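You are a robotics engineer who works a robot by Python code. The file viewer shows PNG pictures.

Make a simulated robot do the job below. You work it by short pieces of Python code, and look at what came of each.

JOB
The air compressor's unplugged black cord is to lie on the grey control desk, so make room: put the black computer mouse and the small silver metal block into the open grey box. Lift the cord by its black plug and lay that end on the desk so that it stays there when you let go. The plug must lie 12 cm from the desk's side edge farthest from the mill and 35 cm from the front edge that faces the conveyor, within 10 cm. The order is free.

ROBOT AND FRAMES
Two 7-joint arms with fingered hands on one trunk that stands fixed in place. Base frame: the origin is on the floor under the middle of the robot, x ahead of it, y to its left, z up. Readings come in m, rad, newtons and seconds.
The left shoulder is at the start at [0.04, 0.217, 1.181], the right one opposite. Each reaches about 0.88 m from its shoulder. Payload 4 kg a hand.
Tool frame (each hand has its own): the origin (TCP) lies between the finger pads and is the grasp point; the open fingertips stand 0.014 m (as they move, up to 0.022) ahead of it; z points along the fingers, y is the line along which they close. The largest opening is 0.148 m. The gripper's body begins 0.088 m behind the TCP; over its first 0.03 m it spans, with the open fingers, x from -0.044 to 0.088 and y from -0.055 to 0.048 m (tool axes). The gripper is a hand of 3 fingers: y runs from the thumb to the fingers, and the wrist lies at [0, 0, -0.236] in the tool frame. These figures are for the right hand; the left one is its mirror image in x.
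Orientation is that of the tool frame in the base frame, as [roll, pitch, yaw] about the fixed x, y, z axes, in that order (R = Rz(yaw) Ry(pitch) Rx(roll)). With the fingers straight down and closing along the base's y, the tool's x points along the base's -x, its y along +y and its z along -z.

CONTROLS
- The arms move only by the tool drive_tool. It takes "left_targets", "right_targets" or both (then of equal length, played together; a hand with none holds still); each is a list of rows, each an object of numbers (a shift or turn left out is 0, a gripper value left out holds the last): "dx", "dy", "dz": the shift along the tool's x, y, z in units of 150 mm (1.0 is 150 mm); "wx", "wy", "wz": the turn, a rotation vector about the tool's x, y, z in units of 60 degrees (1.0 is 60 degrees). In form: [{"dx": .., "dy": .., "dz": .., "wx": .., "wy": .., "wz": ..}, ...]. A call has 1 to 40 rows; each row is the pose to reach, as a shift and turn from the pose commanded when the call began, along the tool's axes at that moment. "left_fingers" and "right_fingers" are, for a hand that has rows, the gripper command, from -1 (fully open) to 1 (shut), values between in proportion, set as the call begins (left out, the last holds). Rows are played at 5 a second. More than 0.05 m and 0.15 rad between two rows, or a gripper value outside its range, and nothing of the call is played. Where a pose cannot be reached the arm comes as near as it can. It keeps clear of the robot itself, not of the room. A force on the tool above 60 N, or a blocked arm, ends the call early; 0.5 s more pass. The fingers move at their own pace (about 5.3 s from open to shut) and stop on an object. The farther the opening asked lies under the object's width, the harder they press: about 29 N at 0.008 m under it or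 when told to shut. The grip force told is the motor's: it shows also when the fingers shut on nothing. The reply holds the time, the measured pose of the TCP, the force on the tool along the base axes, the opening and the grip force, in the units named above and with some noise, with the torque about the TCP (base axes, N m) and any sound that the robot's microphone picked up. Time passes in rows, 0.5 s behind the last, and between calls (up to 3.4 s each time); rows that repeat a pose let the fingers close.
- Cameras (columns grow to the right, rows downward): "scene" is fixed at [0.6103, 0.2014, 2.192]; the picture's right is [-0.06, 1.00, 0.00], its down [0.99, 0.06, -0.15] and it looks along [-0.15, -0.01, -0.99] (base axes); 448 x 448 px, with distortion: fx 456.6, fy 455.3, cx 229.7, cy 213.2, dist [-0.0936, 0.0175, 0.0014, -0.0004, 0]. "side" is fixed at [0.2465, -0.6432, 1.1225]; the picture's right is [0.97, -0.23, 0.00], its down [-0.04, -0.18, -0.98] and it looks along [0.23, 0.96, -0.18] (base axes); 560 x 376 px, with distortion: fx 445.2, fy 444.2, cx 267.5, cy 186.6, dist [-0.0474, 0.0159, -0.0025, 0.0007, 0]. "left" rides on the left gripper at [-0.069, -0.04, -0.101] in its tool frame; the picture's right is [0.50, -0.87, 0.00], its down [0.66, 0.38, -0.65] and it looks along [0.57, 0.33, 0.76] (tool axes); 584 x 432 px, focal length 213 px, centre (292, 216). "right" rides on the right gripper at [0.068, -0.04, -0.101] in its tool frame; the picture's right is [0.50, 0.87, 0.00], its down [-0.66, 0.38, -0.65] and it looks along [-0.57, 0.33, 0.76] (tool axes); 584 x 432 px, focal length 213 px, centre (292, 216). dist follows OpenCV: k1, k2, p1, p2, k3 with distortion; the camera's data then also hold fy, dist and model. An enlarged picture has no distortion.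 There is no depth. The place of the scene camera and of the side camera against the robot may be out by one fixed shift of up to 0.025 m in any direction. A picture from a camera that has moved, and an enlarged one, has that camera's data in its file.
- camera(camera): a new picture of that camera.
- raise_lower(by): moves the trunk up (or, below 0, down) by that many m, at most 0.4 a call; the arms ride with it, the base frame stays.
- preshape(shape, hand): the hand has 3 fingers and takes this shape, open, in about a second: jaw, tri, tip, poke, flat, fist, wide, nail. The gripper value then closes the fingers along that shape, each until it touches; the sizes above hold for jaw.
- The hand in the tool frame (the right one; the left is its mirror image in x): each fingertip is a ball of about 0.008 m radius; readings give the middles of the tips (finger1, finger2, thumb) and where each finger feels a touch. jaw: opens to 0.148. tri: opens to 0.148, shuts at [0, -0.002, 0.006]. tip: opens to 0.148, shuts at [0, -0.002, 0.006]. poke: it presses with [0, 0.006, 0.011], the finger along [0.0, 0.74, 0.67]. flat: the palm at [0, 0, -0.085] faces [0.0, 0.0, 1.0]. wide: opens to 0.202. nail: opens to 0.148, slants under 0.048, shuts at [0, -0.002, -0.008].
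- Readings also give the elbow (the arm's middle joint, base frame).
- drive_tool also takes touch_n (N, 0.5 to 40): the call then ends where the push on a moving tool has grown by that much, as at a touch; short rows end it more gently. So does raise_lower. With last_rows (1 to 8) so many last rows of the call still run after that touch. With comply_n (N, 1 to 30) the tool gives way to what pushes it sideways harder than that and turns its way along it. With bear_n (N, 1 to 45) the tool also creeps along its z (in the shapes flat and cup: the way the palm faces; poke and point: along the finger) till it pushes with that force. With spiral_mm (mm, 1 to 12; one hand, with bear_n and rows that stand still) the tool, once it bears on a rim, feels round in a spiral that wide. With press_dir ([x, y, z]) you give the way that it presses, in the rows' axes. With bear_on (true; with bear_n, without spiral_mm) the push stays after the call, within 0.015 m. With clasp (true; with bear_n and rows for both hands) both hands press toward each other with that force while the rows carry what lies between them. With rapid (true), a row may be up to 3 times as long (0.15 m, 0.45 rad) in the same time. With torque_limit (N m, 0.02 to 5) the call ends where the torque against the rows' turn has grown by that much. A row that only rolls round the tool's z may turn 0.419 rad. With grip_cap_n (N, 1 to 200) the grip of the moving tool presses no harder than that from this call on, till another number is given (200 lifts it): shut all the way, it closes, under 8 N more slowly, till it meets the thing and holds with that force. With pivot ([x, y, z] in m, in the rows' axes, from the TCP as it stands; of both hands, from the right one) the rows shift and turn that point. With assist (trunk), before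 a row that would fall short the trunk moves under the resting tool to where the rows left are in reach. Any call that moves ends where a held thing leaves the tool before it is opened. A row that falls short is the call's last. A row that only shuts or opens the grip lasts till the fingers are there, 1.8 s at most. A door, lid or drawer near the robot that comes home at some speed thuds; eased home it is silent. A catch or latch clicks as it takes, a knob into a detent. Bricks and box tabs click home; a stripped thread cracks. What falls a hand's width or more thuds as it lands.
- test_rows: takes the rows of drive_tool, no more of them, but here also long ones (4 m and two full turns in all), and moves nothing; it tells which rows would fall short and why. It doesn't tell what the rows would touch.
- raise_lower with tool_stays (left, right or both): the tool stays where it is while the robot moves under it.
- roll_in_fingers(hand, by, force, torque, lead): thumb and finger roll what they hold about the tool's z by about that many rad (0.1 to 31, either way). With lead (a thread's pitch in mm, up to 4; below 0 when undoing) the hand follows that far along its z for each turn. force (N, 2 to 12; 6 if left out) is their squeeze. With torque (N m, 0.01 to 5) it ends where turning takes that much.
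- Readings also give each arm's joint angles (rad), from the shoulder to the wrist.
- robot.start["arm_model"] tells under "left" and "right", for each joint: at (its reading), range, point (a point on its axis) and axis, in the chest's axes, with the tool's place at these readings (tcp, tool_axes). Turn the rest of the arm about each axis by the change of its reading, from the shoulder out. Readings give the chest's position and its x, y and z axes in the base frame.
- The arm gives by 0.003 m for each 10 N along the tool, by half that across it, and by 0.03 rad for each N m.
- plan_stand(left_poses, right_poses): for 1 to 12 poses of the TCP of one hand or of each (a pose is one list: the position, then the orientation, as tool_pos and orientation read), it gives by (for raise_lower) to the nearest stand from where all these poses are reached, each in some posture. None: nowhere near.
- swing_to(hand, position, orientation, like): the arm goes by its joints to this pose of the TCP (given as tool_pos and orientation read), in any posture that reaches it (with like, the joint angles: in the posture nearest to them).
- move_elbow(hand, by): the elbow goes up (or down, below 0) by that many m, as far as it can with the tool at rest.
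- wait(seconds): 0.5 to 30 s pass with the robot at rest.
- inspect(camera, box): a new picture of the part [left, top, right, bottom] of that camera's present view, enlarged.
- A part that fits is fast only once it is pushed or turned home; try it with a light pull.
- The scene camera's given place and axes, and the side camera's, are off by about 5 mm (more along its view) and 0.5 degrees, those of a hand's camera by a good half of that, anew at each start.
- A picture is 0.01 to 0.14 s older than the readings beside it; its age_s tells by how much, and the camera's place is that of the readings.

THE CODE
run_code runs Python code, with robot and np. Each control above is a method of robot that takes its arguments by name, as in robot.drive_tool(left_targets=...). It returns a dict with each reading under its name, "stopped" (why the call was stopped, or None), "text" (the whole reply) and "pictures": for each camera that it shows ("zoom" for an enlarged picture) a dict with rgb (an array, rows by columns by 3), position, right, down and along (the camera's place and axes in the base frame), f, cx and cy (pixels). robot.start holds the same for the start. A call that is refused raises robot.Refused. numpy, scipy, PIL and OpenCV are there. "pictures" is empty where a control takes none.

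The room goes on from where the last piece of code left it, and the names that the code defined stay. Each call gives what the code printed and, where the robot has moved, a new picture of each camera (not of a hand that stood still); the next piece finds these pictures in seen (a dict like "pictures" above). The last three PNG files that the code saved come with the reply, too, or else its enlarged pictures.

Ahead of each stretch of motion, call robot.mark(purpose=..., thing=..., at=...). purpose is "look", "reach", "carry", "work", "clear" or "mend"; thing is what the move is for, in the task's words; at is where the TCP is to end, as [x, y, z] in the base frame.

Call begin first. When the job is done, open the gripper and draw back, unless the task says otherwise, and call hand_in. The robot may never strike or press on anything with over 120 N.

Request:
begin()

```text
The code runs in /workdir/runs/start0.
time: 0.0
left_tool_pos: [0.4145, 0.4699, 1.0827]
left_orientation: [3.141, 0.0, 3.141]
left_wrist_force: [-0.2, 0.2, -0.7]
left_ft_torque: [-0.02, -0.04, -0.05]
left_gripper_width: 0.1477
left_grasp_force: 0.2
left_shape: jaw
left_fingertips: [[-0.0713, 0.0413, 0.006], [0.071, 0.0407, 0.0069], [-0.0005, -0.0825, 0.0057]]
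left_joint angles: [-0.356, 2.145, 0.269, 1.726, -1.545, 1.628, -1.775]
left_elbow: [0.1375, 0.5203, 1.3606]
right_tool_pos: [0.4969, 0.007, 1.158]
right_orientation: [-3.141, -0.002, 3.141]
right_wrist_force: [0.5, 0.4, 0.3]
right_ft_torque: [-0.01, 0.03, 0.0]
right_gripper_width: 0.1477
right_grasp_force: 0.2
right_shape: jaw
right_fingertips: [[0.0714, 0.041, 0.0058], [-0.0704, 0.0418, 0.0062], [0.0001, -0.0822, 0.0059]]
right_joint angles: [2.096, 0.141, -1.71, 1.323, -1.723, 2.012, 2.066]
right_elbow: [0.3589, -0.2391, 1.362]
trunk travel left (down, up): [-0.352, 0.154]
chest position: [0.0046, 0.0024, 1.1805]
chest axes: [[1.0, -0.0004, -0.0041], [0.0004, 1.0, -0.0019], [0.0041, 0.0019, 1.0]]
at 0 s; pictures: scene, right, left, side
```

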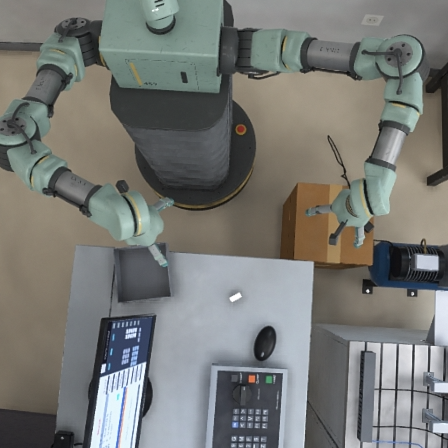

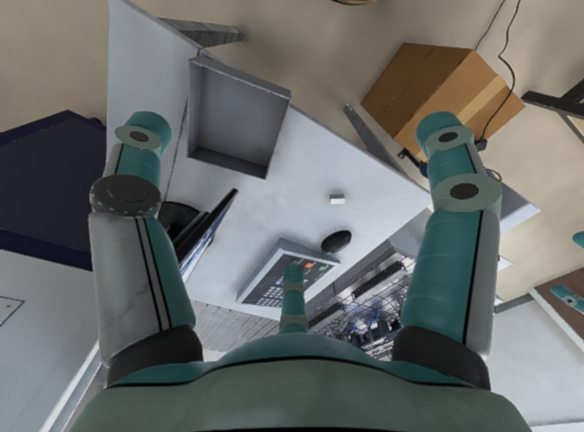

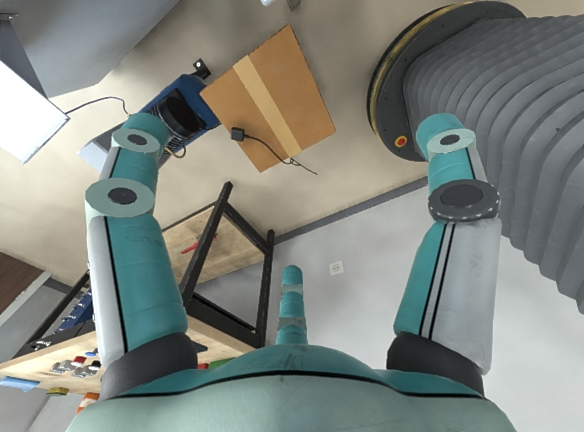

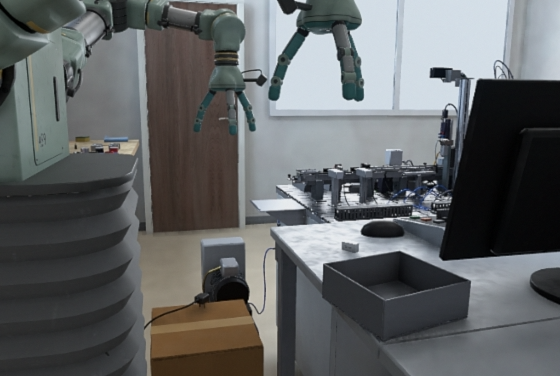

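```python
from PIL import Image
import cv2
print(robot.start.keys())
for k,p in robot.start['pictures'].items():
    print(k,{a:(b if a!='rgb' else b.shape) for a,b in p.items()})
print(robot.start['arm_model'])
def sv(p,name,s=1):
    im=Image.fromarray(p['rgb'])
    if s!=1: im=im.resize((int(im.width*s),int(im.height*s)),Image.LANCZOS)
    im.save(name)
S=robot.start['pictures']
sv(S['scene'],'a.png',2);sv(S['left'],'b.png',2);sv(S['side'],'c.png',2)
```

```text
dict_keys(['stopped', 'text', 'time', 'left_tool_pos', 'left_orientation', 'left_wrist_force', 'left_ft_torque', 'left_gripper_width', 'left_grasp_force', 'left_shape', 'left_fingertips', 'left_joint angles', 'left_elbow', 'right_tool_pos', 'right_orientation', 'right_wrist_force', 'right_ft_torque', 'right_gripper_width', 'right_grasp_force', 'right_shape', 'right_fingertips', 'right_joint angles', 'right_elbow', 'trunk travel left (down, up)', 'chest position', 'chest axes', 'pictures', 'arm_model'])
scene {'position': array([0.6103, 0.2014, 2.192 ]), 'right': array([-0.0569,  0.9984,  0.    ]), 'down': array([ 0.9874,  0.0562, -0.1482]), 'along': array([-0.148 , -0.0084, -0.989 ]), 'f': 456.6, 'cx': 229.7, 'cy': 213.2, 'fy': 455.3, 'dist': array([-0.0936,  0.0175,  0.0014, -0.0004,  0.    ]), 'model': 'radial', 'age_s': 0.094, 'rgb': (448, 448, 3)}
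right {'position': array([ 0.43  , -0.0326,  1.2595]), 'right': array([-0.501 ,  0.8654, -0.0009]), 'down': array([0.6556, 0.3802, 0.6524]), 'along': array([ 0.5649,  0.3263, -0.7578]), 'f': 213.2, 'cx': 292.0, 'cy': 216.0, 'age_s': 0.103, 'rgb': (432, 584, 3)}
left {'position': array([0.4848, 0.4298, 1.1829]), 'right': array([-5.004e-01, -8.658e-01,  5.000e-04]), 'down': array([-0.6551,  0.379 ,  0.6535]), 'along': array([-0.566 ,  0.3267, -0.7569]), 'f': 213.2, 'cx': 292.0, 'cy': 216.0, 'age_s': 0.085, 'rgb': (432, 584, 3)}
side {'position': array([ 0.2465, -0.6432,  1.1225]), 'right': array([ 0.9724, -0.2331,  0.    ]), 'down': array([-0.0426, -0.1776, -0.9832]), 'along': array([ 0.2292,  0.9561, -0.1826]), 'f': 445.2, 'cx': 267.5, 'cy': 186.6, 'fy': 444.2, 'dist': array([-0.0474,  0.0159, -0.0025,  0.0007,  0.    ]), 'model': 'radial', 'age_s': 0.111, 'rgb': (376, 560, 3)}
{'left': {'at': [-0.35535, 2.14449, 0.26913, 1.72648, -1.54444, 1.62909, -1.77465], 'range': [[-1.15192, 2.96706], [-0.40143, 2.56563], [-2.56563, 2.56563], [0.03491, 2.51327], [-2.86234, 2.86234], [-2.86234, 2.86234], [-3.00197, 3.00197]], 'point': [[0.0352, 0.1441, 0.0013], [0.0352, 0.2143, 0.0014], [0.0556, 0.3062, 0.0574], [0.1329, 0.5163, 0.1844], [0.2267, 0.5164, 0.1813], [0.4044, 0.4649, 0.1435], [0.4049, 0.4651, 0.0885]], 'axis': [[0.0, -1.0, -0.0019], [0.939, 0.0007, -0.344], [-0.1867, -0.8389, -0.5113], [-0.0289, 0.5249, -0.8507], [-0.9411, 0.2724, 0.2001], [-0.1799, 0.8463, 0.5015], [-0.0076, -0.0031, 1.0]], 'slides': [False, False, False, False, False, False, False], 'tcp': [0.4062, 0.4656, -0.0922], 'tool_axes': [[-1.0, -0.0009, -0.0076], [-0.0009, 1.0, 0.0031], [0.0076, 0.0031, -1.0]]}, 'right': {'at': [2.09666, 0.1405, -1.7106, 1.32279, -1.72264, 2.01236, 2.06664], 'range': [[-1.15192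, 2.96706], [-0.40143, 2.56563], [-2.56563, 2.56563], [0.03491, 2.51327], [-2.86234, 2.86234], [-2.86234, 2.86234], [-3.00197, 3.00197]], 'point': [[0.0352, -0.1487, 0.0007], [0.0352, -0.2188, 0.0005], [0.1288, -0.2343, 0.0554], [0.3529, -0.2409, 0.1818], [0.4115, -0.1708, 0.2035], [0.4859, 0.0022, 0.2178], [0.4863, 0.0024, 0.1628]], 'axis': [[0.0, -1.0, -0.0019], [0.5054, 0.0017, -0.8629], [0.8544, -0.1411, 0.5002], [-0.4836, 0.1363, 0.8646], [0.3941, 0.9159, 0.076], [-0.4085, 0.7634, -0.5004], [0.0067, 0.0033, -1.0]], 'slides': [False, False, False, False, False, False, False], 'tcp': [0.4875, 0.003, -0.0179], 'tool_axes': [[-1.0, 0.0002, -0.0067], [0.0001, 1.0, 0.0033], [0.0067, 0.0033, -1.0]]}}
at 0 s; pictures: a.png, b.png, c.png
```

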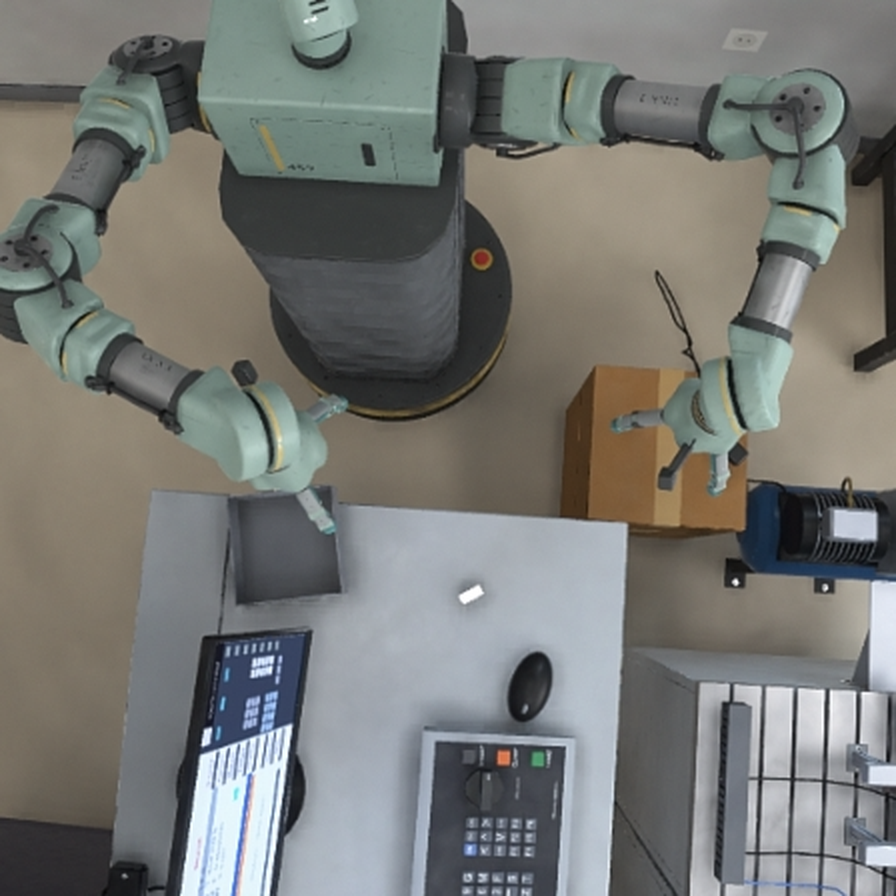

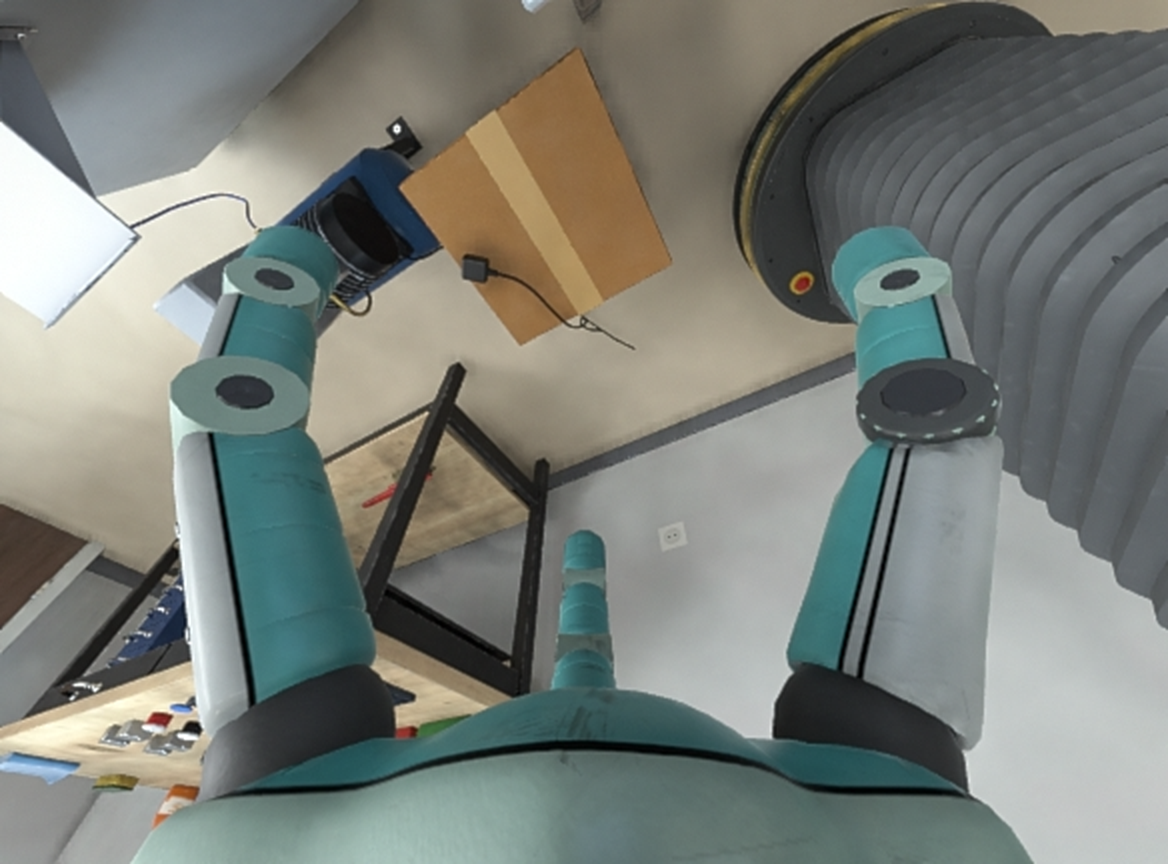

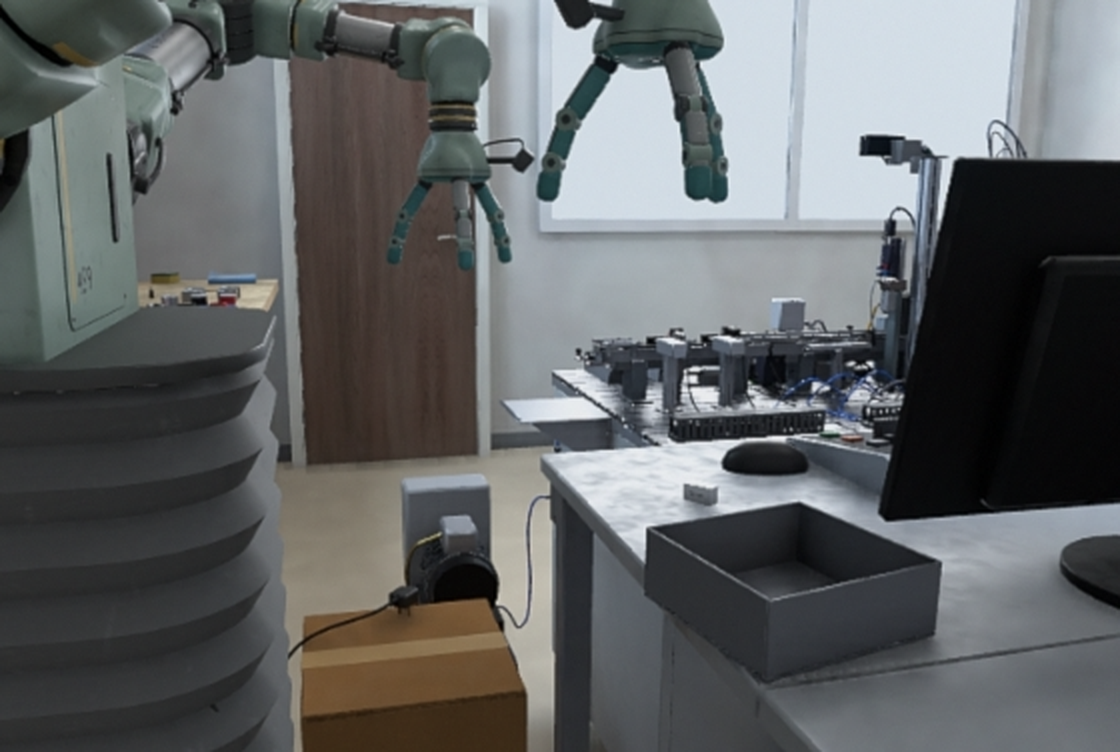

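```python
Z={}
Z['l1']=robot.inspect(camera='left',box=[180,70,340,190])['pictures']['zoom']
Z['s1']=robot.inspect(camera='side',box=[130,250,290,376])['pictures']['zoom']
Z['c1']=robot.inspect(camera='scene',box=[280,120,448,300])['pictures']['zoom']
for k,p in Z.items():
    print(k,{a:(b if a!='rgb' else b.shape) for a,b in p.items()})
```

```text
l1 {'position': array([0.4848, 0.4298, 1.1829]), 'right': array([-5.004e-01, -8.658e-01,  5.000e-04]), 'down': array([-0.6551,  0.379 ,  0.6535]), 'along': array([-0.566 ,  0.3267, -0.7569]), 'f': 767.4, 'cx': 407.2, 'cy': 525.6, 'age_s': 0.085, 'rgb': (432, 584, 3)}
s1 {'position': array([ 0.2465, -0.6432,  1.1225]), 'right': array([ 0.9724, -0.2331,  0.    ]), 'down': array([-0.0426, -0.1776, -0.9832]), 'along': array([ 0.2292,  0.9561, -0.1826]), 'f': 1291.7, 'cx': 449.6, 'cy': -184.7, 'age_s': 0.111, 'rgb': (375, 560, 3)}
c1 {'position': array([0.6103, 0.2014, 2.192 ]), 'right': array([-0.0569,  0.9984,  0.    ]), 'down': array([ 0.9874,  0.0562, -0.1482]), 'along': array([-0.148 , -0.0084, -0.989 ]), 'f': 1104.2, 'cx': -108.2, 'cy': 232.5, 'age_s': 0.094, 'rgb': (448, 448, 3)}
at 0 s; pictures: 002_zoom.png, 003_zoom.png, 004_zoom.png
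```

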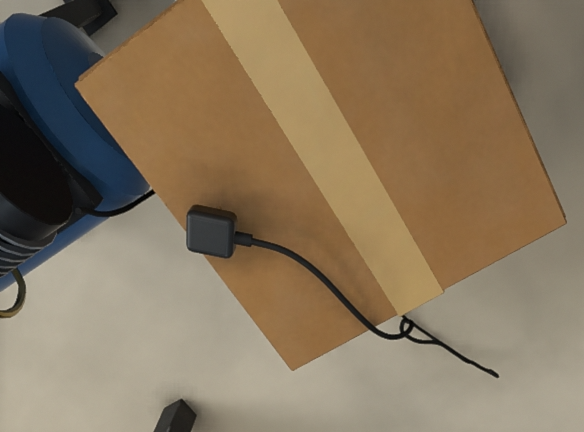

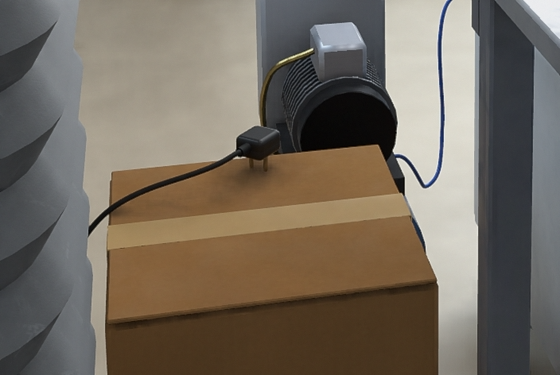

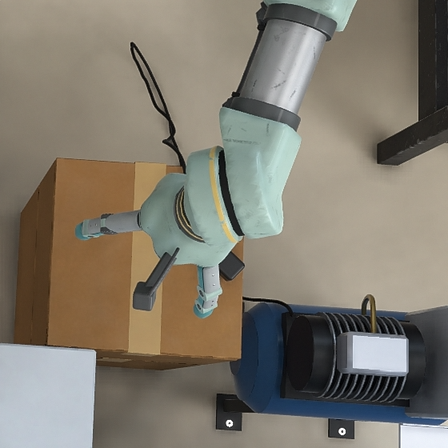

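```python
Z['r1']=robot.inspect(camera='right',box=[400,0,584,170])['pictures']['zoom']
Z['s2']=robot.inspect(camera='side',box=[170,275,240,325])['pictures']['zoom']
Z['l2']=robot.inspect(camera='left',box=[205,110,275,160])['pictures']['zoom']
for k in ['r1','s2','l2']:
    p=Z[k];print(k,{a:(b if a!='rgb' else b.shape) for a,b in p.items()})
```

```text
r1 {'position': array([ 0.43  , -0.0326,  1.2595]), 'right': array([-0.501 ,  0.8654, -0.0009]), 'down': array([0.6556, 0.3802, 0.6524]), 'along': array([ 0.5649,  0.3263, -0.7578]), 'f': 541.7, 'cx': -158.0, 'cy': 548.9, 'age_s': 0.103, 'rgb': (432, 584, 3)}
s2 {'position': array([ 0.2465, -0.6432,  1.1225]), 'right': array([ 0.9724, -0.2331,  0.    ]), 'down': array([-0.0426, -0.1776, -0.9832]), 'along': array([ 0.2292,  0.9561, -0.1826]), 'f': 3266.9, 'cx': 742.1, 'cy': -652.6, 'age_s': 0.111, 'rgb': (375, 560, 3)}
l2 {'position': array([0.4848, 0.4298, 1.1829]), 'right': array([-5.004e-01, -8.658e-01,  5.000e-04]), 'down': array([-0.6551,  0.379 ,  0.6535]), 'along': array([-0.566 ,  0.3267, -0.7569]), 'f': 1778.3, 'cx': 725.8, 'cy': 891.8, 'age_s': 0.085, 'rgb': (432, 584, 3)}
at 0 s; pictures: 005_zoom.png, 006_zoom.png, 007_zoom.png
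```

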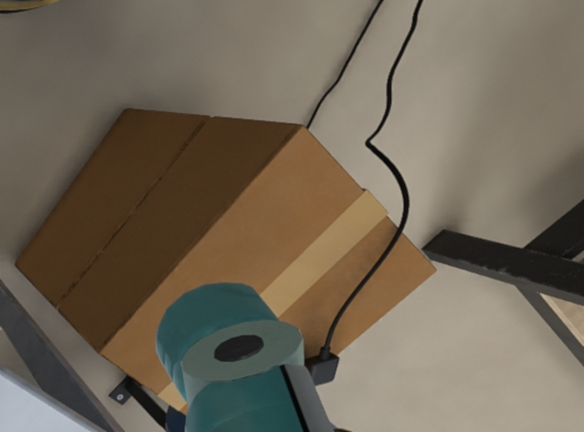

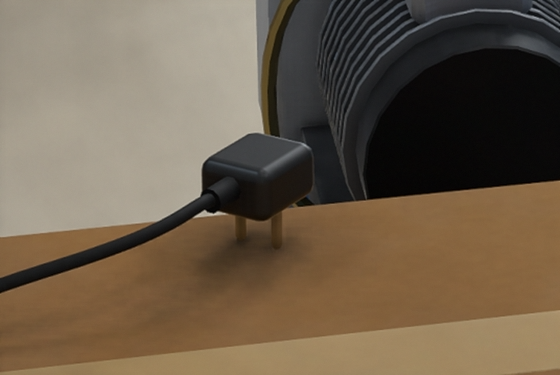

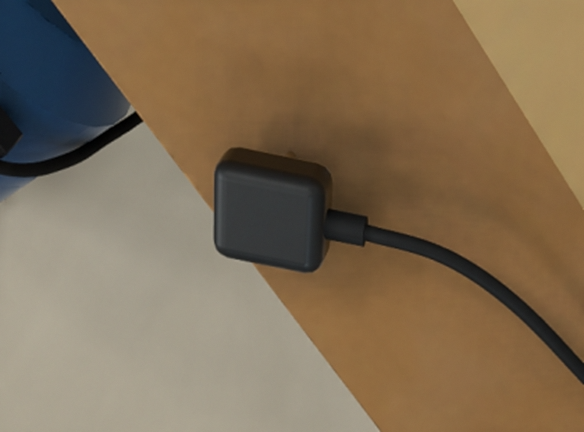

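```python
Z['c2']=robot.inspect(camera='scene',box=[200,265,320,385])['pictures']['zoom']
Z['s3']=robot.inspect(camera='side',box=[300,200,480,345])['pictures']['zoom']
Z['r2']=robot.inspect(camera='right',box=[290,175,400,270])['pictures']['zoom']
for k in ['c2','s3','r2']:
    p=Z[k];print(k,{a:(b if a!='rgb' else b.shape) for a,b in p.items()})
```

```text
c2 {'position': array([0.6103, 0.2014, 2.192 ]), 'right': array([-0.0569,  0.9984,  0.    ]), 'down': array([ 0.9874,  0.0562, -0.1482]), 'along': array([-0.148 , -0.0084, -0.989 ]), 'f': 1664.0, 'cx': 111.5, 'cy': -189.8, 'age_s': 0.094, 'rgb': (448, 448, 3)}
s3 {'position': array([ 0.2465, -0.6432,  1.1225]), 'right': array([ 0.9724, -0.2331,  0.    ]), 'down': array([-0.0426, -0.1776, -0.9832]), 'along': array([ 0.2292,  0.9561, -0.1826]), 'f': 1126.6, 'cx': -34.5, 'cy': -34.1, 'age_s': 0.111, 'rgb': (375, 560, 3)}
r2 {'position': array([ 0.43  , -0.0326,  1.2595]), 'right': array([-0.501 ,  0.8654, -0.0009]), 'down': array([0.6556, 0.3802, 0.6524]), 'along': array([ 0.5649,  0.3263, -0.7578]), 'f': 969.3, 'cx': 51.0, 'cy': 186.4, 'age_s': 0.103, 'rgb': (432, 584, 3)}
at 0 s; pictures: 008_zoom.png, 009_zoom.png, 010_zoom.png
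```

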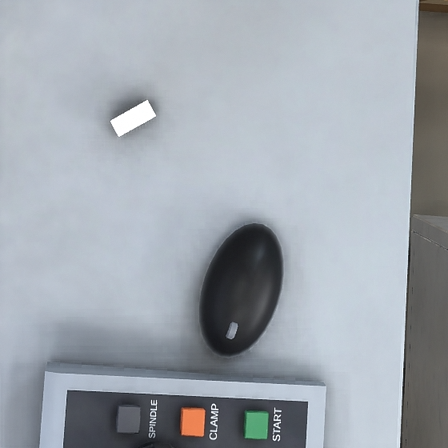

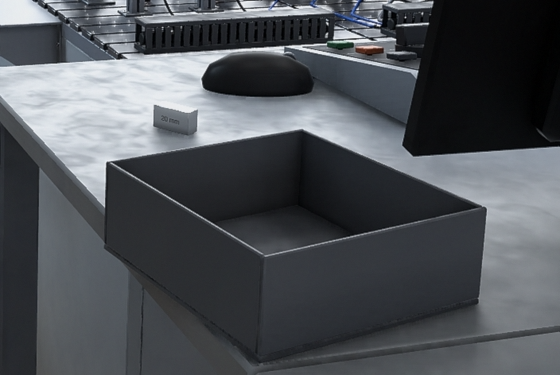

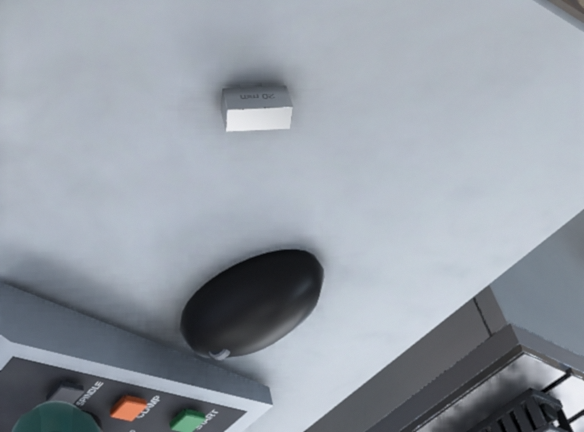

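```python
def ray(p,u,v):
    if 'dist' in p:
        K=np.array([[p['f'],0,p['cx']],[0,p.get('fy',p['f']),p['cy']],[0,0,1]])
        x,y=cv2.undistortPoints(np.array([[[u,v]]],float),K,np.array(p['dist']))[0,0]
    else:
        x=(u-p['cx'])/p['f'];y=(v-p['cy'])/p.get('fy',p['f'])
    d=p['along']+x*p['right']+y*p['down']
    return np.array(p['position'],float),d/np.linalg.norm(d)
def proj(p,P):
    q=np.array(P)-p['position'];z=q@p['along'];x=q@p['right']/z;y=q@p['down']/z
    if 'dist' in p:
        k1,k2,p1,p2,k3=p['dist'];r=x*x+y*y;k=1+k1*r+k2*r*r+k3*r**3
        x,y=x*k+2*p1*x*y+p2*(r+2*x*x),y*k+p1*(r+2*y*y)+2*p2*x*y
    return np.array([p['cx']+p['f']*x,p['cy']+p.get('fy',p['f'])*y])
def onz(p,u,v,z):
    o,d=ray(p,u,v);return o+d*(z-o[2])/d[2]
def tri(*obs):
    A=np.zeros((3,3));b=np.zeros(3);rs=[ray(*o) for o in obs]
    for o,d in rs:
        M=np.eye(3)-np.outer(d,d);A+=M;b+=M@o
    P=np.linalg.solve(A,b)
    return P,[round(float(np.linalg.norm(np.cross(P-o,d))),4) for o,d in rs]
np.set_printoptions(precision=4,suppress=True)
def zoom(name,cam,box):
    Z[name]=robot.inspect(camera=cam,box=box)['pictures']['zoom'];return Z[name]
zoom('c3','scene',[95,225,195,325]);zoom('r3','right',[165,35,315,195]);zoom('s4','side',[260,200,410,280])
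```

```text
at 0 s; pictures: 011_zoom.png, 012_zoom.png, 013_zoom.png
```

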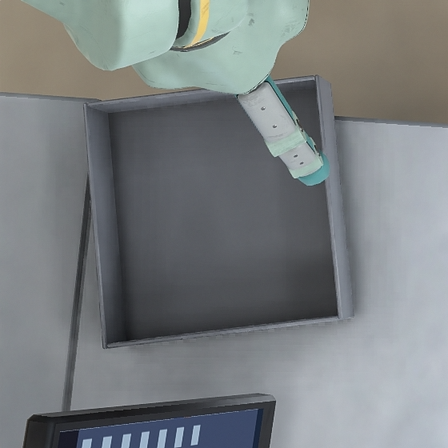

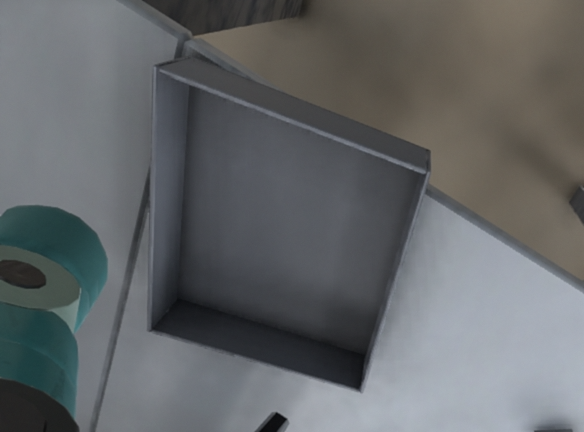

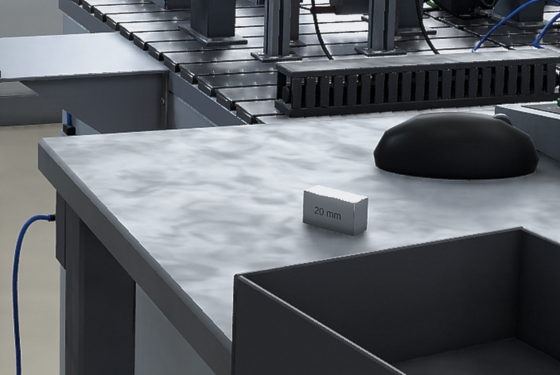

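```python
bx={'A':[(85,103),(155,66),(264,255)],'B':[(317,76),(429,171),(107,162)],'C':[(339,319),(362,391),(303,130)],'D':[(104,348),(149,330),(486,208)]}
for k,(c,r,s) in bx.items():
    oc=(Z['c3'],*c);orr=(Z['r3'],*r);os_=(Z['s3'],*s)
    print(k,tri(oc,orr,os_),'cs',tri(oc,os_),'rs',tri(orr,os_))
print('block',tri((Z['c2'],133.5,118),(Z['s4'],336,193)),tri((Z['r2'],259,119),(Z['s4'],336,193)),tri((Z['c2'],133.5,118),(Z['r2'],259,119)))
print('plug top',tri((Z['l2'],268,217),(Z['s2'],258,151)),tri((Z['c1'],230,264),(Z['s2'],258,151)))
print('desk corner',tri((S['scene'],313.5,261.5),(Z['s4'],39,140)))
print('carton',tri((Z['l1'],293,370),(Z['r1'],436,268)),tri((Z['l1'],293,370),(Z['s1'],112,172)))
print('carton2',tri((Z['l1'],566,222),(Z['r1'],303,125)),tri((Z['c1'],56,158),(Z['s1'],107,321)))
print('relief',tri((Z['l1'],252,240),(Z['r1'],326,347)),tri((Z['l2'],366,231),(Z['s2'],210,202)))
zoom('s5','side',[180,10,380,145]);zoom('c4','scene',[140,185,230,275]);zoom('c5','scene',[295,180,385,270])
```

```text
A (array([ 0.5313, -0.1453,  0.8672]), [0.0039, 0.0047, 0.005]) cs (array([ 0.5314, -0.1419,  0.8651]), [0.0034, 0.0034]) rs (array([ 0.5286, -0.1477,  0.8693]), [0.004, 0.004])
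B (array([0.5027, 0.0083, 0.864 ]), [0.0052, 0.0015, 0.0057]) cs (array([0.5028, 0.0096, 0.8639]), [0.0054, 0.0054]) rs (array([0.4996, 0.0075, 0.8656]), [0.0031, 0.0031])
C (array([0.6608, 0.0376, 0.8655]), [0.0049, 0.0024, 0.0067]) cs (array([0.6597, 0.0371, 0.8644]), [0.0057, 0.0057]) rs (array([0.6589, 0.0393, 0.8654]), [0.0043, 0.0043])
D (array([ 0.6896, -0.1154,  0.8672]), [0.002, 0.0044, 0.0061]) cs (array([ 0.6886, -0.1139,  0.8648]), [0.0039, 0.0039]) rs (array([ 0.6875, -0.1157,  0.8682]), [0.0052, 0.0052])
block (array([0.6495, 0.2247, 0.8245]), [0.007, 0.007]) (array([0.6491, 0.2315, 0.8236]), [0.0041, 0.0041]) (array([0.6527, 0.2241, 0.8308]), [0.0038, 0.0038])
plug top (array([0.3562, 0.6988, 0.5196]), [0.0041, 0.0041]) (array([0.3656, 0.7096, 0.5129]), [0.0127, 0.0127])
desk corner (array([0.5275, 0.4554, 0.8007]), [0.0092, 0.0092])
carton (array([0.2024, 0.727 , 0.4858]), [0.0012, 0.0012]) (array([0.1968, 0.7317, 0.4761]), [0.0028, 0.0028])
carton2 (array([0.2053, 0.4284, 0.4944]), [0.0011, 0.0011]) (array([0.2058, 0.4427, 0.4693]), [0.0117, 0.0117])
relief (array([0.3386, 0.6664, 0.5278]), [0.0014, 0.0014]) (array([0.3326, 0.6737, 0.5101]), [0.0033, 0.0033])
at 0 s; pictures: 014_zoom.png, 015_zoom.png, 016_zoom.png
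```

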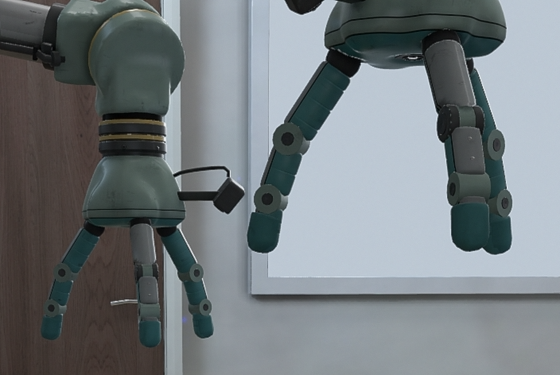

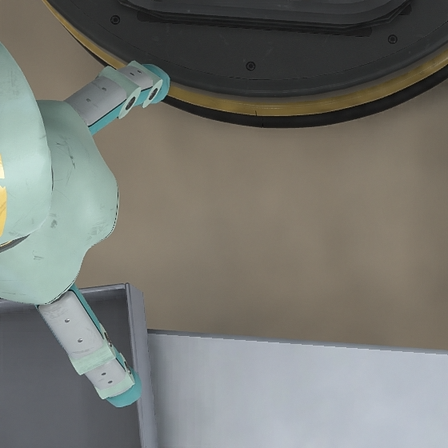

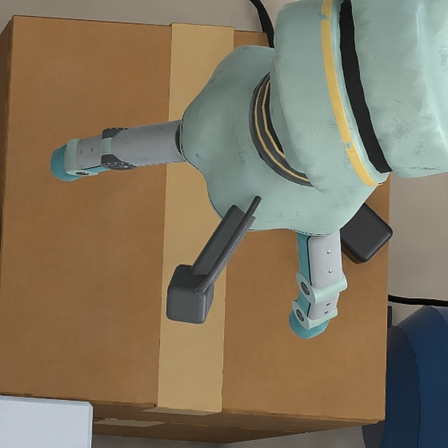

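```python
from scipy.spatial.transform import Rotation as Rot
def Rm(o): return Rot.from_euler('xyz',o).as_matrix()
st=robot.start
tips={}
for h in ['left','right']:
    R=Rm(st[h+'_orientation']);t=np.array(st[h+'_tool_pos'])
    for i,f in enumerate(st[h+'_fingertips']):
        tips[h+str(i)]=t+R@np.array(f)
        print(h,i,tips[h+str(i)],[ (k,proj(Z[k],tips[h+str(i)]).round(1)) for k in ['s5','c4','c5']])
from PIL import ImageDraw
def overlay(p,pts,name,s=2,lines=()):
    im=Image.fromarray(p['rgb']);im=im.resize((im.width*s,im.height*s),Image.LANCZOS);d=ImageDraw.Draw(im)
    for P in pts:
        u,v=(proj(p,P)+.5)*s;d.line([u-5,v,u+5,v],fill='red');d.line([u,v-5,u,v+5],fill='red')
    for L in lines:
        d.line([tuple((proj(p,P)+.5)*s) for P in L],fill='yellow')
    im.save(name)
for k in ['s5','c4','c5']: overlay(Z[k],tips.values(),k+'.png')
```

```text
left 0 [0.4858 0.5112 1.0767] [('s5', array([207.2, 311.4])), ('c4', array([1084.1,  260.9])), ('c5', array([310.5, 284.8]))]
left 1 [0.3435 0.5106 1.0758] [('s5', array([ 56.7, 313.8])), ('c4', array([1086.8,  -19.2])), ('c5', array([313.2,   8.4]))]
left 2 [0.415  0.3874 1.077 ] [('s5', array([154.7, 317.5])), ('c4', array([839., 106.])), ('c5', array([ 68.7, 131.9]))]
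right 0 [0.4255 0.048  1.1523] [('s5', array([268.2, 209.1])), ('c4', array([141.4,  61.3])), ('c5', array([-619.5,   87.9]))]
right 1 [0.5673 0.0488 1.1516] [('s5', array([498.4, 212.7])), ('c4', array([119.4, 364.9])), ('c5', array([-641.2,  387.4]))]
right 2 [ 0.4967 -0.0752  1.1521] [('s5', array([473.8, 200.4])), ('c4', array([-135.2,  197.2])), ('c5', array([-892.4,  222. ]))]
at 0 s; pictures: s5.png, c4.png, c5.png
```

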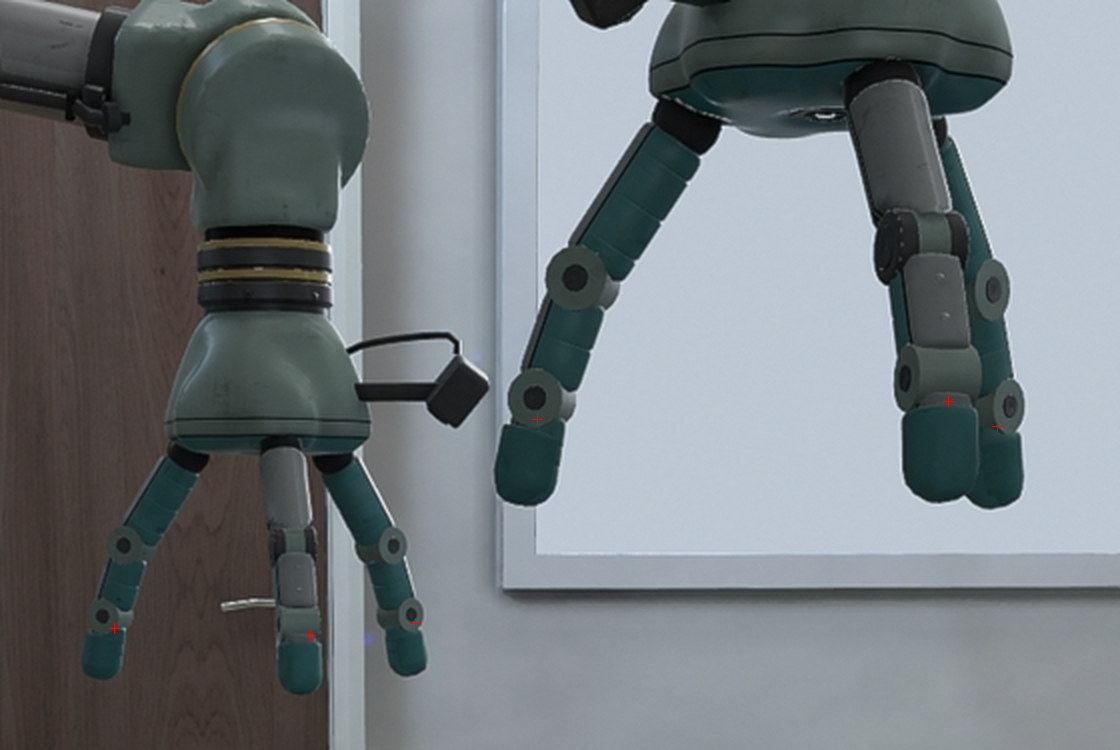

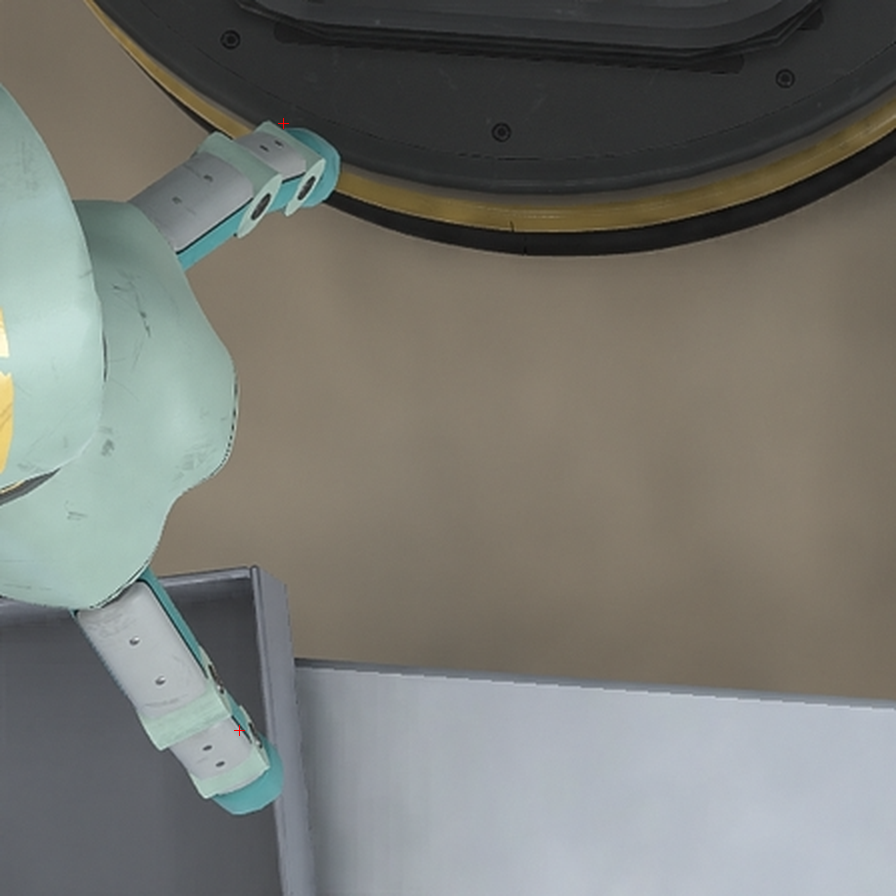

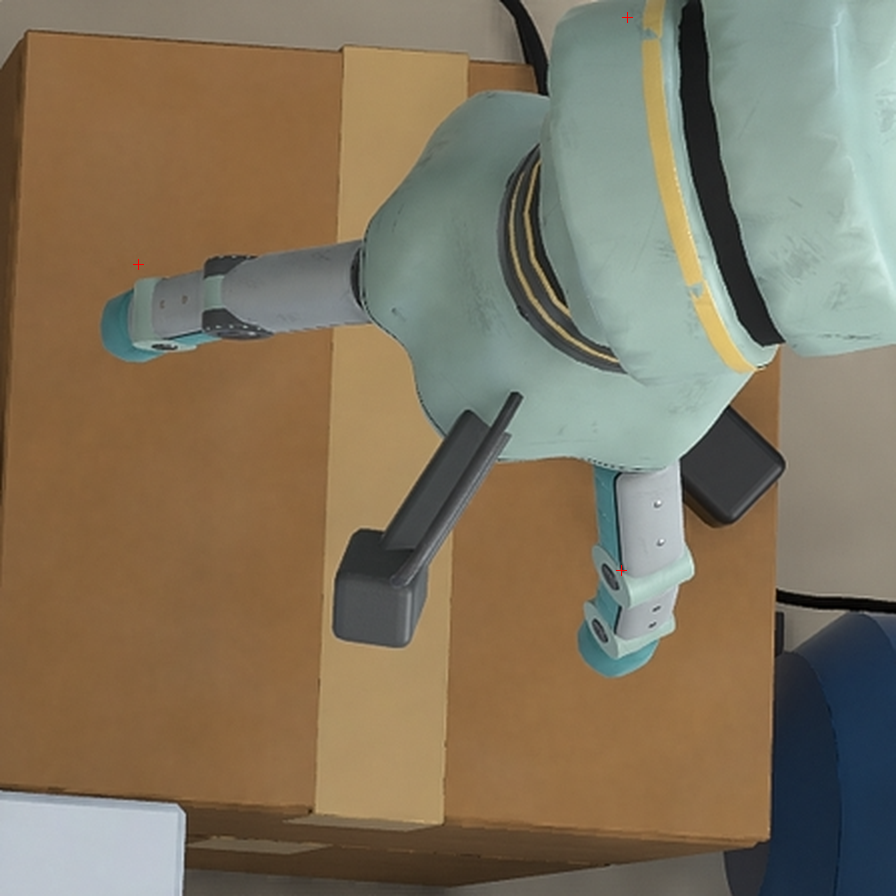

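```python
from scipy.optimize import least_squares
for k in Z: Z[k]['cam']={'c':'scene','s':'side','l':'left','r':'right'}[k[0]]
for k in S: S[k]['cam']=k; Z[k]=S[k]
h=lambda u,v:(u/2-.5,v/2-.5)
OBS={
'right0':[('s5',*h(526,478)),('c4',*h(305,168))],'right1':[('s5',*h(996,482)),('c4',*h(246,778))],'right2':[('s5',*h(939,470))],
'left0':[('s5',*h(407,661)),('c5',*h(616,643))],'left1':[('s5',*h(103,665))],'left2':[('s5',*h(300,677)),('c5',*h(134,328))],
'block':[('c2',133.5,118),('s4',336,193),('r2',259,119)],
'plug':[('l2',268,217),('s2',258,151),('c5',*h(727,465))],
'deskc':[('c5',*h(185,804)),('s4',39,140)],
'ct1':[('l1',293,370),('r1',436,268),('s1',112,172)],
'ct2':[('l1',566,222),('r1',303,125),('c5',*h(28,32)),('s1',107,321)],
'ct3':[('l1',76,84),('c5',*h(769,839)),('s1',378,145)],
'relief':[('r1',326,347),('l2',366,231),('s2',210,202)],
'wheel':[('c2',232,330),('r2',219,355)],
}
for k,(c,r,s) in bx.items(): OBS['box'+k]=[('c3',*c),('r3',*r),('s3',*s)]
KNOWN=dict(tips)
CAMS=['scene','side','left','right'];COR={c:np.zeros(6) for c in CAMS}
def corr(p,c=None):
    c=COR[p['cam']] if c is None else c
    B=np.array([p['right'],p['down'],p['along']]).T
    q=dict(p);q['position']=p['position']+B@c[:3];B2=B@Rot.from_rotvec(c[3:]).as_matrix()
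    q['right'],q['down'],q['along']=B2.T;return q
def BA(verbose=True):
    names=[n for n in OBS if n not in KNOWN]
    x0=np.concatenate([np.zeros(24)]+[tri(*[(Z[k],u,v) for k,u,v in OBS[n]])[0] for n in names])
    def f(x,pr=False):
        C={c:x[6*i:6*i+6] for i,c in enumerate(CAMS)};P=dict(KNOWN);P.update({n:x[24+3*i:27+3*i] for i,n in enumerate(names)})
        cache={};r=[]
        for n in OBS:
            ee=[]
            for k,u,v in OBS[n]:
                if k not in cache: cache[k]=corr(Z[k],C[Z[k]['cam']])
                p=cache[k];d=(P[n]-p['position'])@p['along']
                e=(proj(p,P[n])-[u,v])/p['f']*d
                sg=np.hypot(1.2*d/p['f'],0.0015 if n in KNOWN else 0.0006)
                r+=list(e/sg);ee.append((k,round(float(np.linalg.norm(e))*1e3,1)))
            if pr: print(n,P[n],ee)
        for c in CAMS:
            fx=c in('scene','side')
            r+=list(C[c][:3]/(0.015 if fx else 0.003))+list(C[c][3:]/(0.009 if fx else 0.005))
        return (C,P) if pr is None else np.array(r)
    s=least_squares(f,x0)
    f(s.x,verbose);C,P=f(s.x,None);COR.update(C)
    for c in CAMS: print(c,corr(S[c])['position']-S[c]['position'],C[c][3:])
    return P
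P=BA()
```

```text
right0 [0.4255 0.048  1.1523] [('s5', 0.8), ('c4', 1.7)]
right1 [0.5673 0.0488 1.1516] [('s5', 1.1), ('c4', 1.2)]
right2 [ 0.4967 -0.0752  1.1521] [('s5', 1.0)]
left0 [0.4858 0.5112 1.0767] [('s5', 0.6), ('c5', 1.4)]
left1 [0.3435 0.5106 1.0758] [('s5', 0.6)]
left2 [0.415  0.3874 1.077 ] [('s5', 0.6), ('c5', 1.8)]
block [0.6428 0.2208 0.8466] [('c2', 0.5), ('s4', 0.2), ('r2', 0.4)]
plug [0.3606 0.6948 0.5423] [('l2', 0.4), ('s2', 0.7), ('c5', 1.2)]
deskc [0.5205 0.4482 0.8236] [('c5', 0.7), ('s4', 0.8)]
ct1 [0.2036 0.7267 0.4986] [('l1', 0.6), ('r1', 1.6), ('s1', 0.6)]
ct2 [0.2041 0.4321 0.4994] [('l1', 0.6), ('r1', 0.1), ('c5', 0.5), ('s1', 0.2)]
ct3 [0.4977 0.727  0.4999] [('l1', 0.2), ('c5', 0.3), ('s1', 0.2)]
relief [0.3371 0.6703 0.5329] [('r1', 0.6), ('l2', 0.2), ('s2', 0.3)]
wheel [0.7989 0.3077 0.8616] [('c2', 0.8), ('r2', 0.6)]
boxA [ 0.5275 -0.1434  0.8871] [('c3', 0.4), ('r3', 0.1), ('s3', 0.2)]
boxB [0.4987 0.0064 0.8856] [('c3', 0.0), ('r3', 0.1), ('s3', 0.1)]
boxC [0.6536 0.0357 0.8855] [('c3', 0.7), ('r3', 0.9), ('s3', 0.1)]
boxD [ 0.6828 -0.1138  0.886 ] [('c3', 0.2), ('r3', 0.5), ('s3', 0.2)]
scene [-0.0058  0.0039  0.0105] [ 0.0054 -0.0056 -0.0133]
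side [0.0034 0.0086 0.0151] [ 0.0014  0.0027 -0.004 ]
left [-0.001   0.0019  0.0024] [-0.0044 -0.0006 -0.0028]
right [-0.0009 -0.0003  0.0029] [-0.0026  0.0022  0.0032]
at 0 s; pictures: none, as the robot has not moved
```

```python
def zoom(name,cam,box):
    Z[name]=robot.inspect(camera=cam,box=box)['pictures']['zoom'];Z[name]['cam']=cam;return Z[name]
zoom('r4','right',[270,225,450,370]);zoom('s6','side',[330,50,520,240]);zoom('c6','scene',[305,120,385,200])
```

```text
at 0 s; pictures: 017_zoom.png, 018_zoom.png, 019_zoom.png
```

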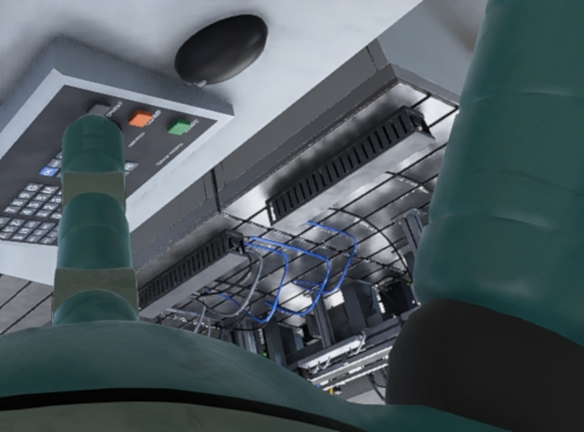

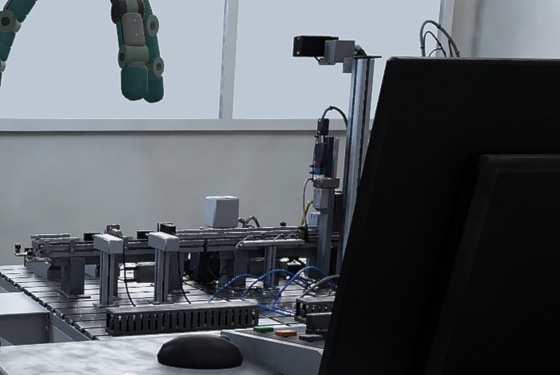

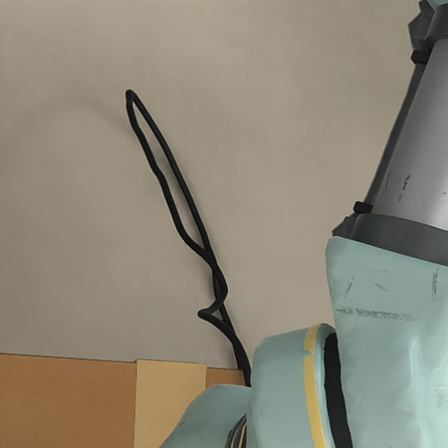

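```python
zoom('r5','right',[140,160,300,300]);zoom('l3','left',[265,135,335,190]);zoom('c7','scene',[50,230,320,448])
```

```text
at 0 s; pictures: 020_zoom.png, 021_zoom.png, 022_zoom.png
```

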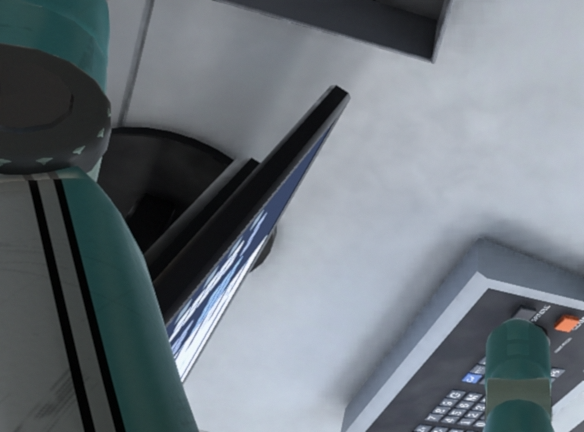

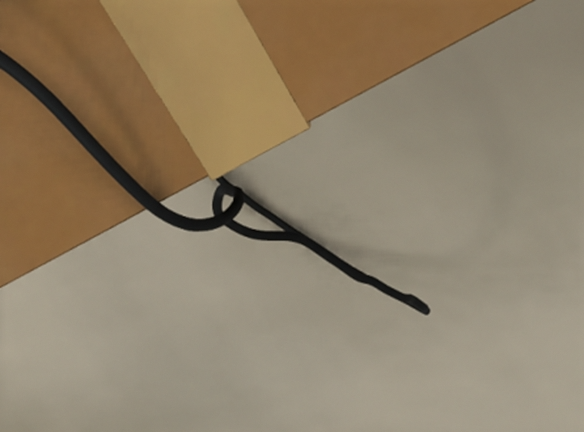

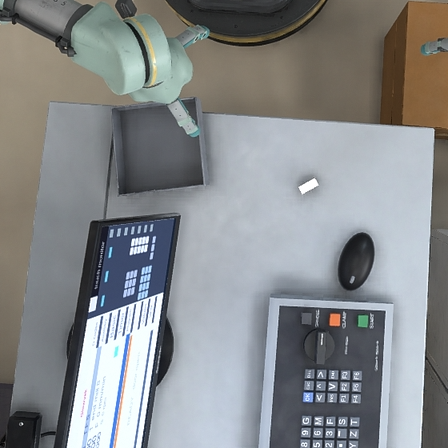

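```python
C=lambda k:corr(Z[k])
zd=0.825
for n,uv in dict(e1=(50,102),e2=(205,114),e3=(434,128),e4=(421,440),e5=(12,410),seam=(108,180)).items(): print(n,onz(C('c7'),*uv,zd))
bl=np.array([onz(C('c2'),*uv,0.846) for uv in [(110.5,121),(147.5,99.5),(156.5,115.5),(119,137)]]);print('block',bl,bl.mean(0),np.linalg.norm(bl-np.roll(bl,1,0),axis=1))
d=(bl[1]-bl[0]+bl[2]-bl[3]);print('long dir',np.degrees(np.arctan2(d[1],d[0])))
g=Z['c2']['rgb'].mean(2);m=(g<85).astype(np.uint8);m[:215]=0;m[360:]=0;m[:,:190]=0;m[:,295:]=0
cs,_=cv2.findContours(m,cv2.RETR_EXTERNAL,cv2.CHAIN_APPROX_NONE);c=max(cs,key=len)[:,0]
pts=np.array([onz(C('c2'),u,v,0.837)[:2] for u,v in c]);print('mouse',cv2.fitEllipse((pts*1000).astype(np.float32)))
o,dd=ray(C('s4'),455,112);print('mouse top',o+dd*(0.315-o[1])/dd[1]);o,dd=ray(C('s4'),374,157);print('mouse wide',o+dd*(0.325-o[1])/dd[1])
print('mon bottom',tri((C('c7'),181,213),(C('r5'),350,95)),tri((C('s3'),403,150),(C('r5'),350,95)))
print('mon top',tri((C('c7'),91,221),(C('s6'),390,57)))
print('panel',tri((C('c7'),270,297),(C('r5'),477,271)),tri((C('c7'),393,304),(C('r4'),235,116)))
pl=np.array([onz(C('l2'),*uv,0.538) for uv in [(215,163),(326,181),(320,273),(213,253)]]);print('plug',pl,pl.mean(0),np.linalg.norm(pl-np.roll(pl,1,0),axis=1))
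d=(pl[1]-pl[0]+pl[2]-pl[3]);print('cord dir',np.degrees(np.arctan2(d[1],d[0])))
print('pins',onz(C('s2'),241,242,0.5),onz(C('s2'),278,248,0.5))
print('loop tip',tri((C('c6'),130,92),(C('l3'),428,311)))
print('kink',tri((C('c6'),202,314),(C('r1'),369,143)))
print('floor',[onz(C('r1'),*uv,0.003) for uv in [(309,125),(340,78),(380,2)]])
print('anchor',tri((C('c1'),291,311),(C('l1'),80,209)),tri((C('c1'),250,299),(C('l1'),140,201)))
```

```text
e1 [ 0.5222 -0.276   0.825 ]
e2 [0.5241 0.0177 0.825 ]
e3 [0.5199 0.4478 0.825 ]
e4 [1.0671 0.4483 0.825 ]
e5 [ 1.0697 -0.276   0.825 ]
seam [ 0.6585 -0.1508  0.825 ]
block [[0.6461 0.2027 0.846 ]
 [0.627  0.2312 0.846 ]
 [0.6391 0.2392 0.846 ]
 [0.6581 0.2104 0.846 ]] [0.6426 0.2209 0.846 ] [0.0143 0.0342 0.0145 0.0345]
long dir 123.62817360415974
mouse ((771.007080078125, 314.8001708984375), (58.92226791381836, 107.85997009277344), 75.01072692871094)
mouse top [0.7676 0.315  0.8638]
mouse wide [0.7165 0.325  0.8338]
mon bottom (array([ 0.7042, -0.0012,  0.8873]), [0.001, 0.001]) (array([ 0.7084, -0.0011,  0.8801]), [0.0012, 0.0012])
mon top (array([ 0.6993, -0.075 ,  1.1775]), [0.0026, 0.0026])
panel (array([0.8368, 0.166 , 0.8739]), [0.0005, 0.0005]) (array([0.8373, 0.3847, 0.8475]), [0.0002, 0.0002])
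plug [[0.3843 0.7002 0.538 ]
 [0.3596 0.6698 0.538 ]
 [0.3341 0.6928 0.538 ]
 [0.3596 0.7222 0.538 ]] [0.3594 0.6963 0.538 ] [0.0331 0.0391 0.0343 0.039 ]
cord dir -130.06114195818938
pins [0.3521 0.6982 0.5   ] [0.3671 0.6888 0.5   ]
loop tip (array([-0.1331,  0.6213,  0.0996]), [0.0011, 0.0011])
kink (array([0.118 , 0.6409, 0.3202]), [0.0013, 0.0013])
floor [array([0.0521, 0.7442, 0.003 ]), array([-0.0132,  0.727 ,  0.003 ]), array([-0.0994,  0.6877,  0.003 ])]
anchor (array([0.4197, 0.8145, 0.4657]), [0.0037, 0.0037]) (array([0.4099, 0.7275, 0.539 ]), [0.0002, 0.0002])
at 0 s; pictures: none, as the robot has not moved
```

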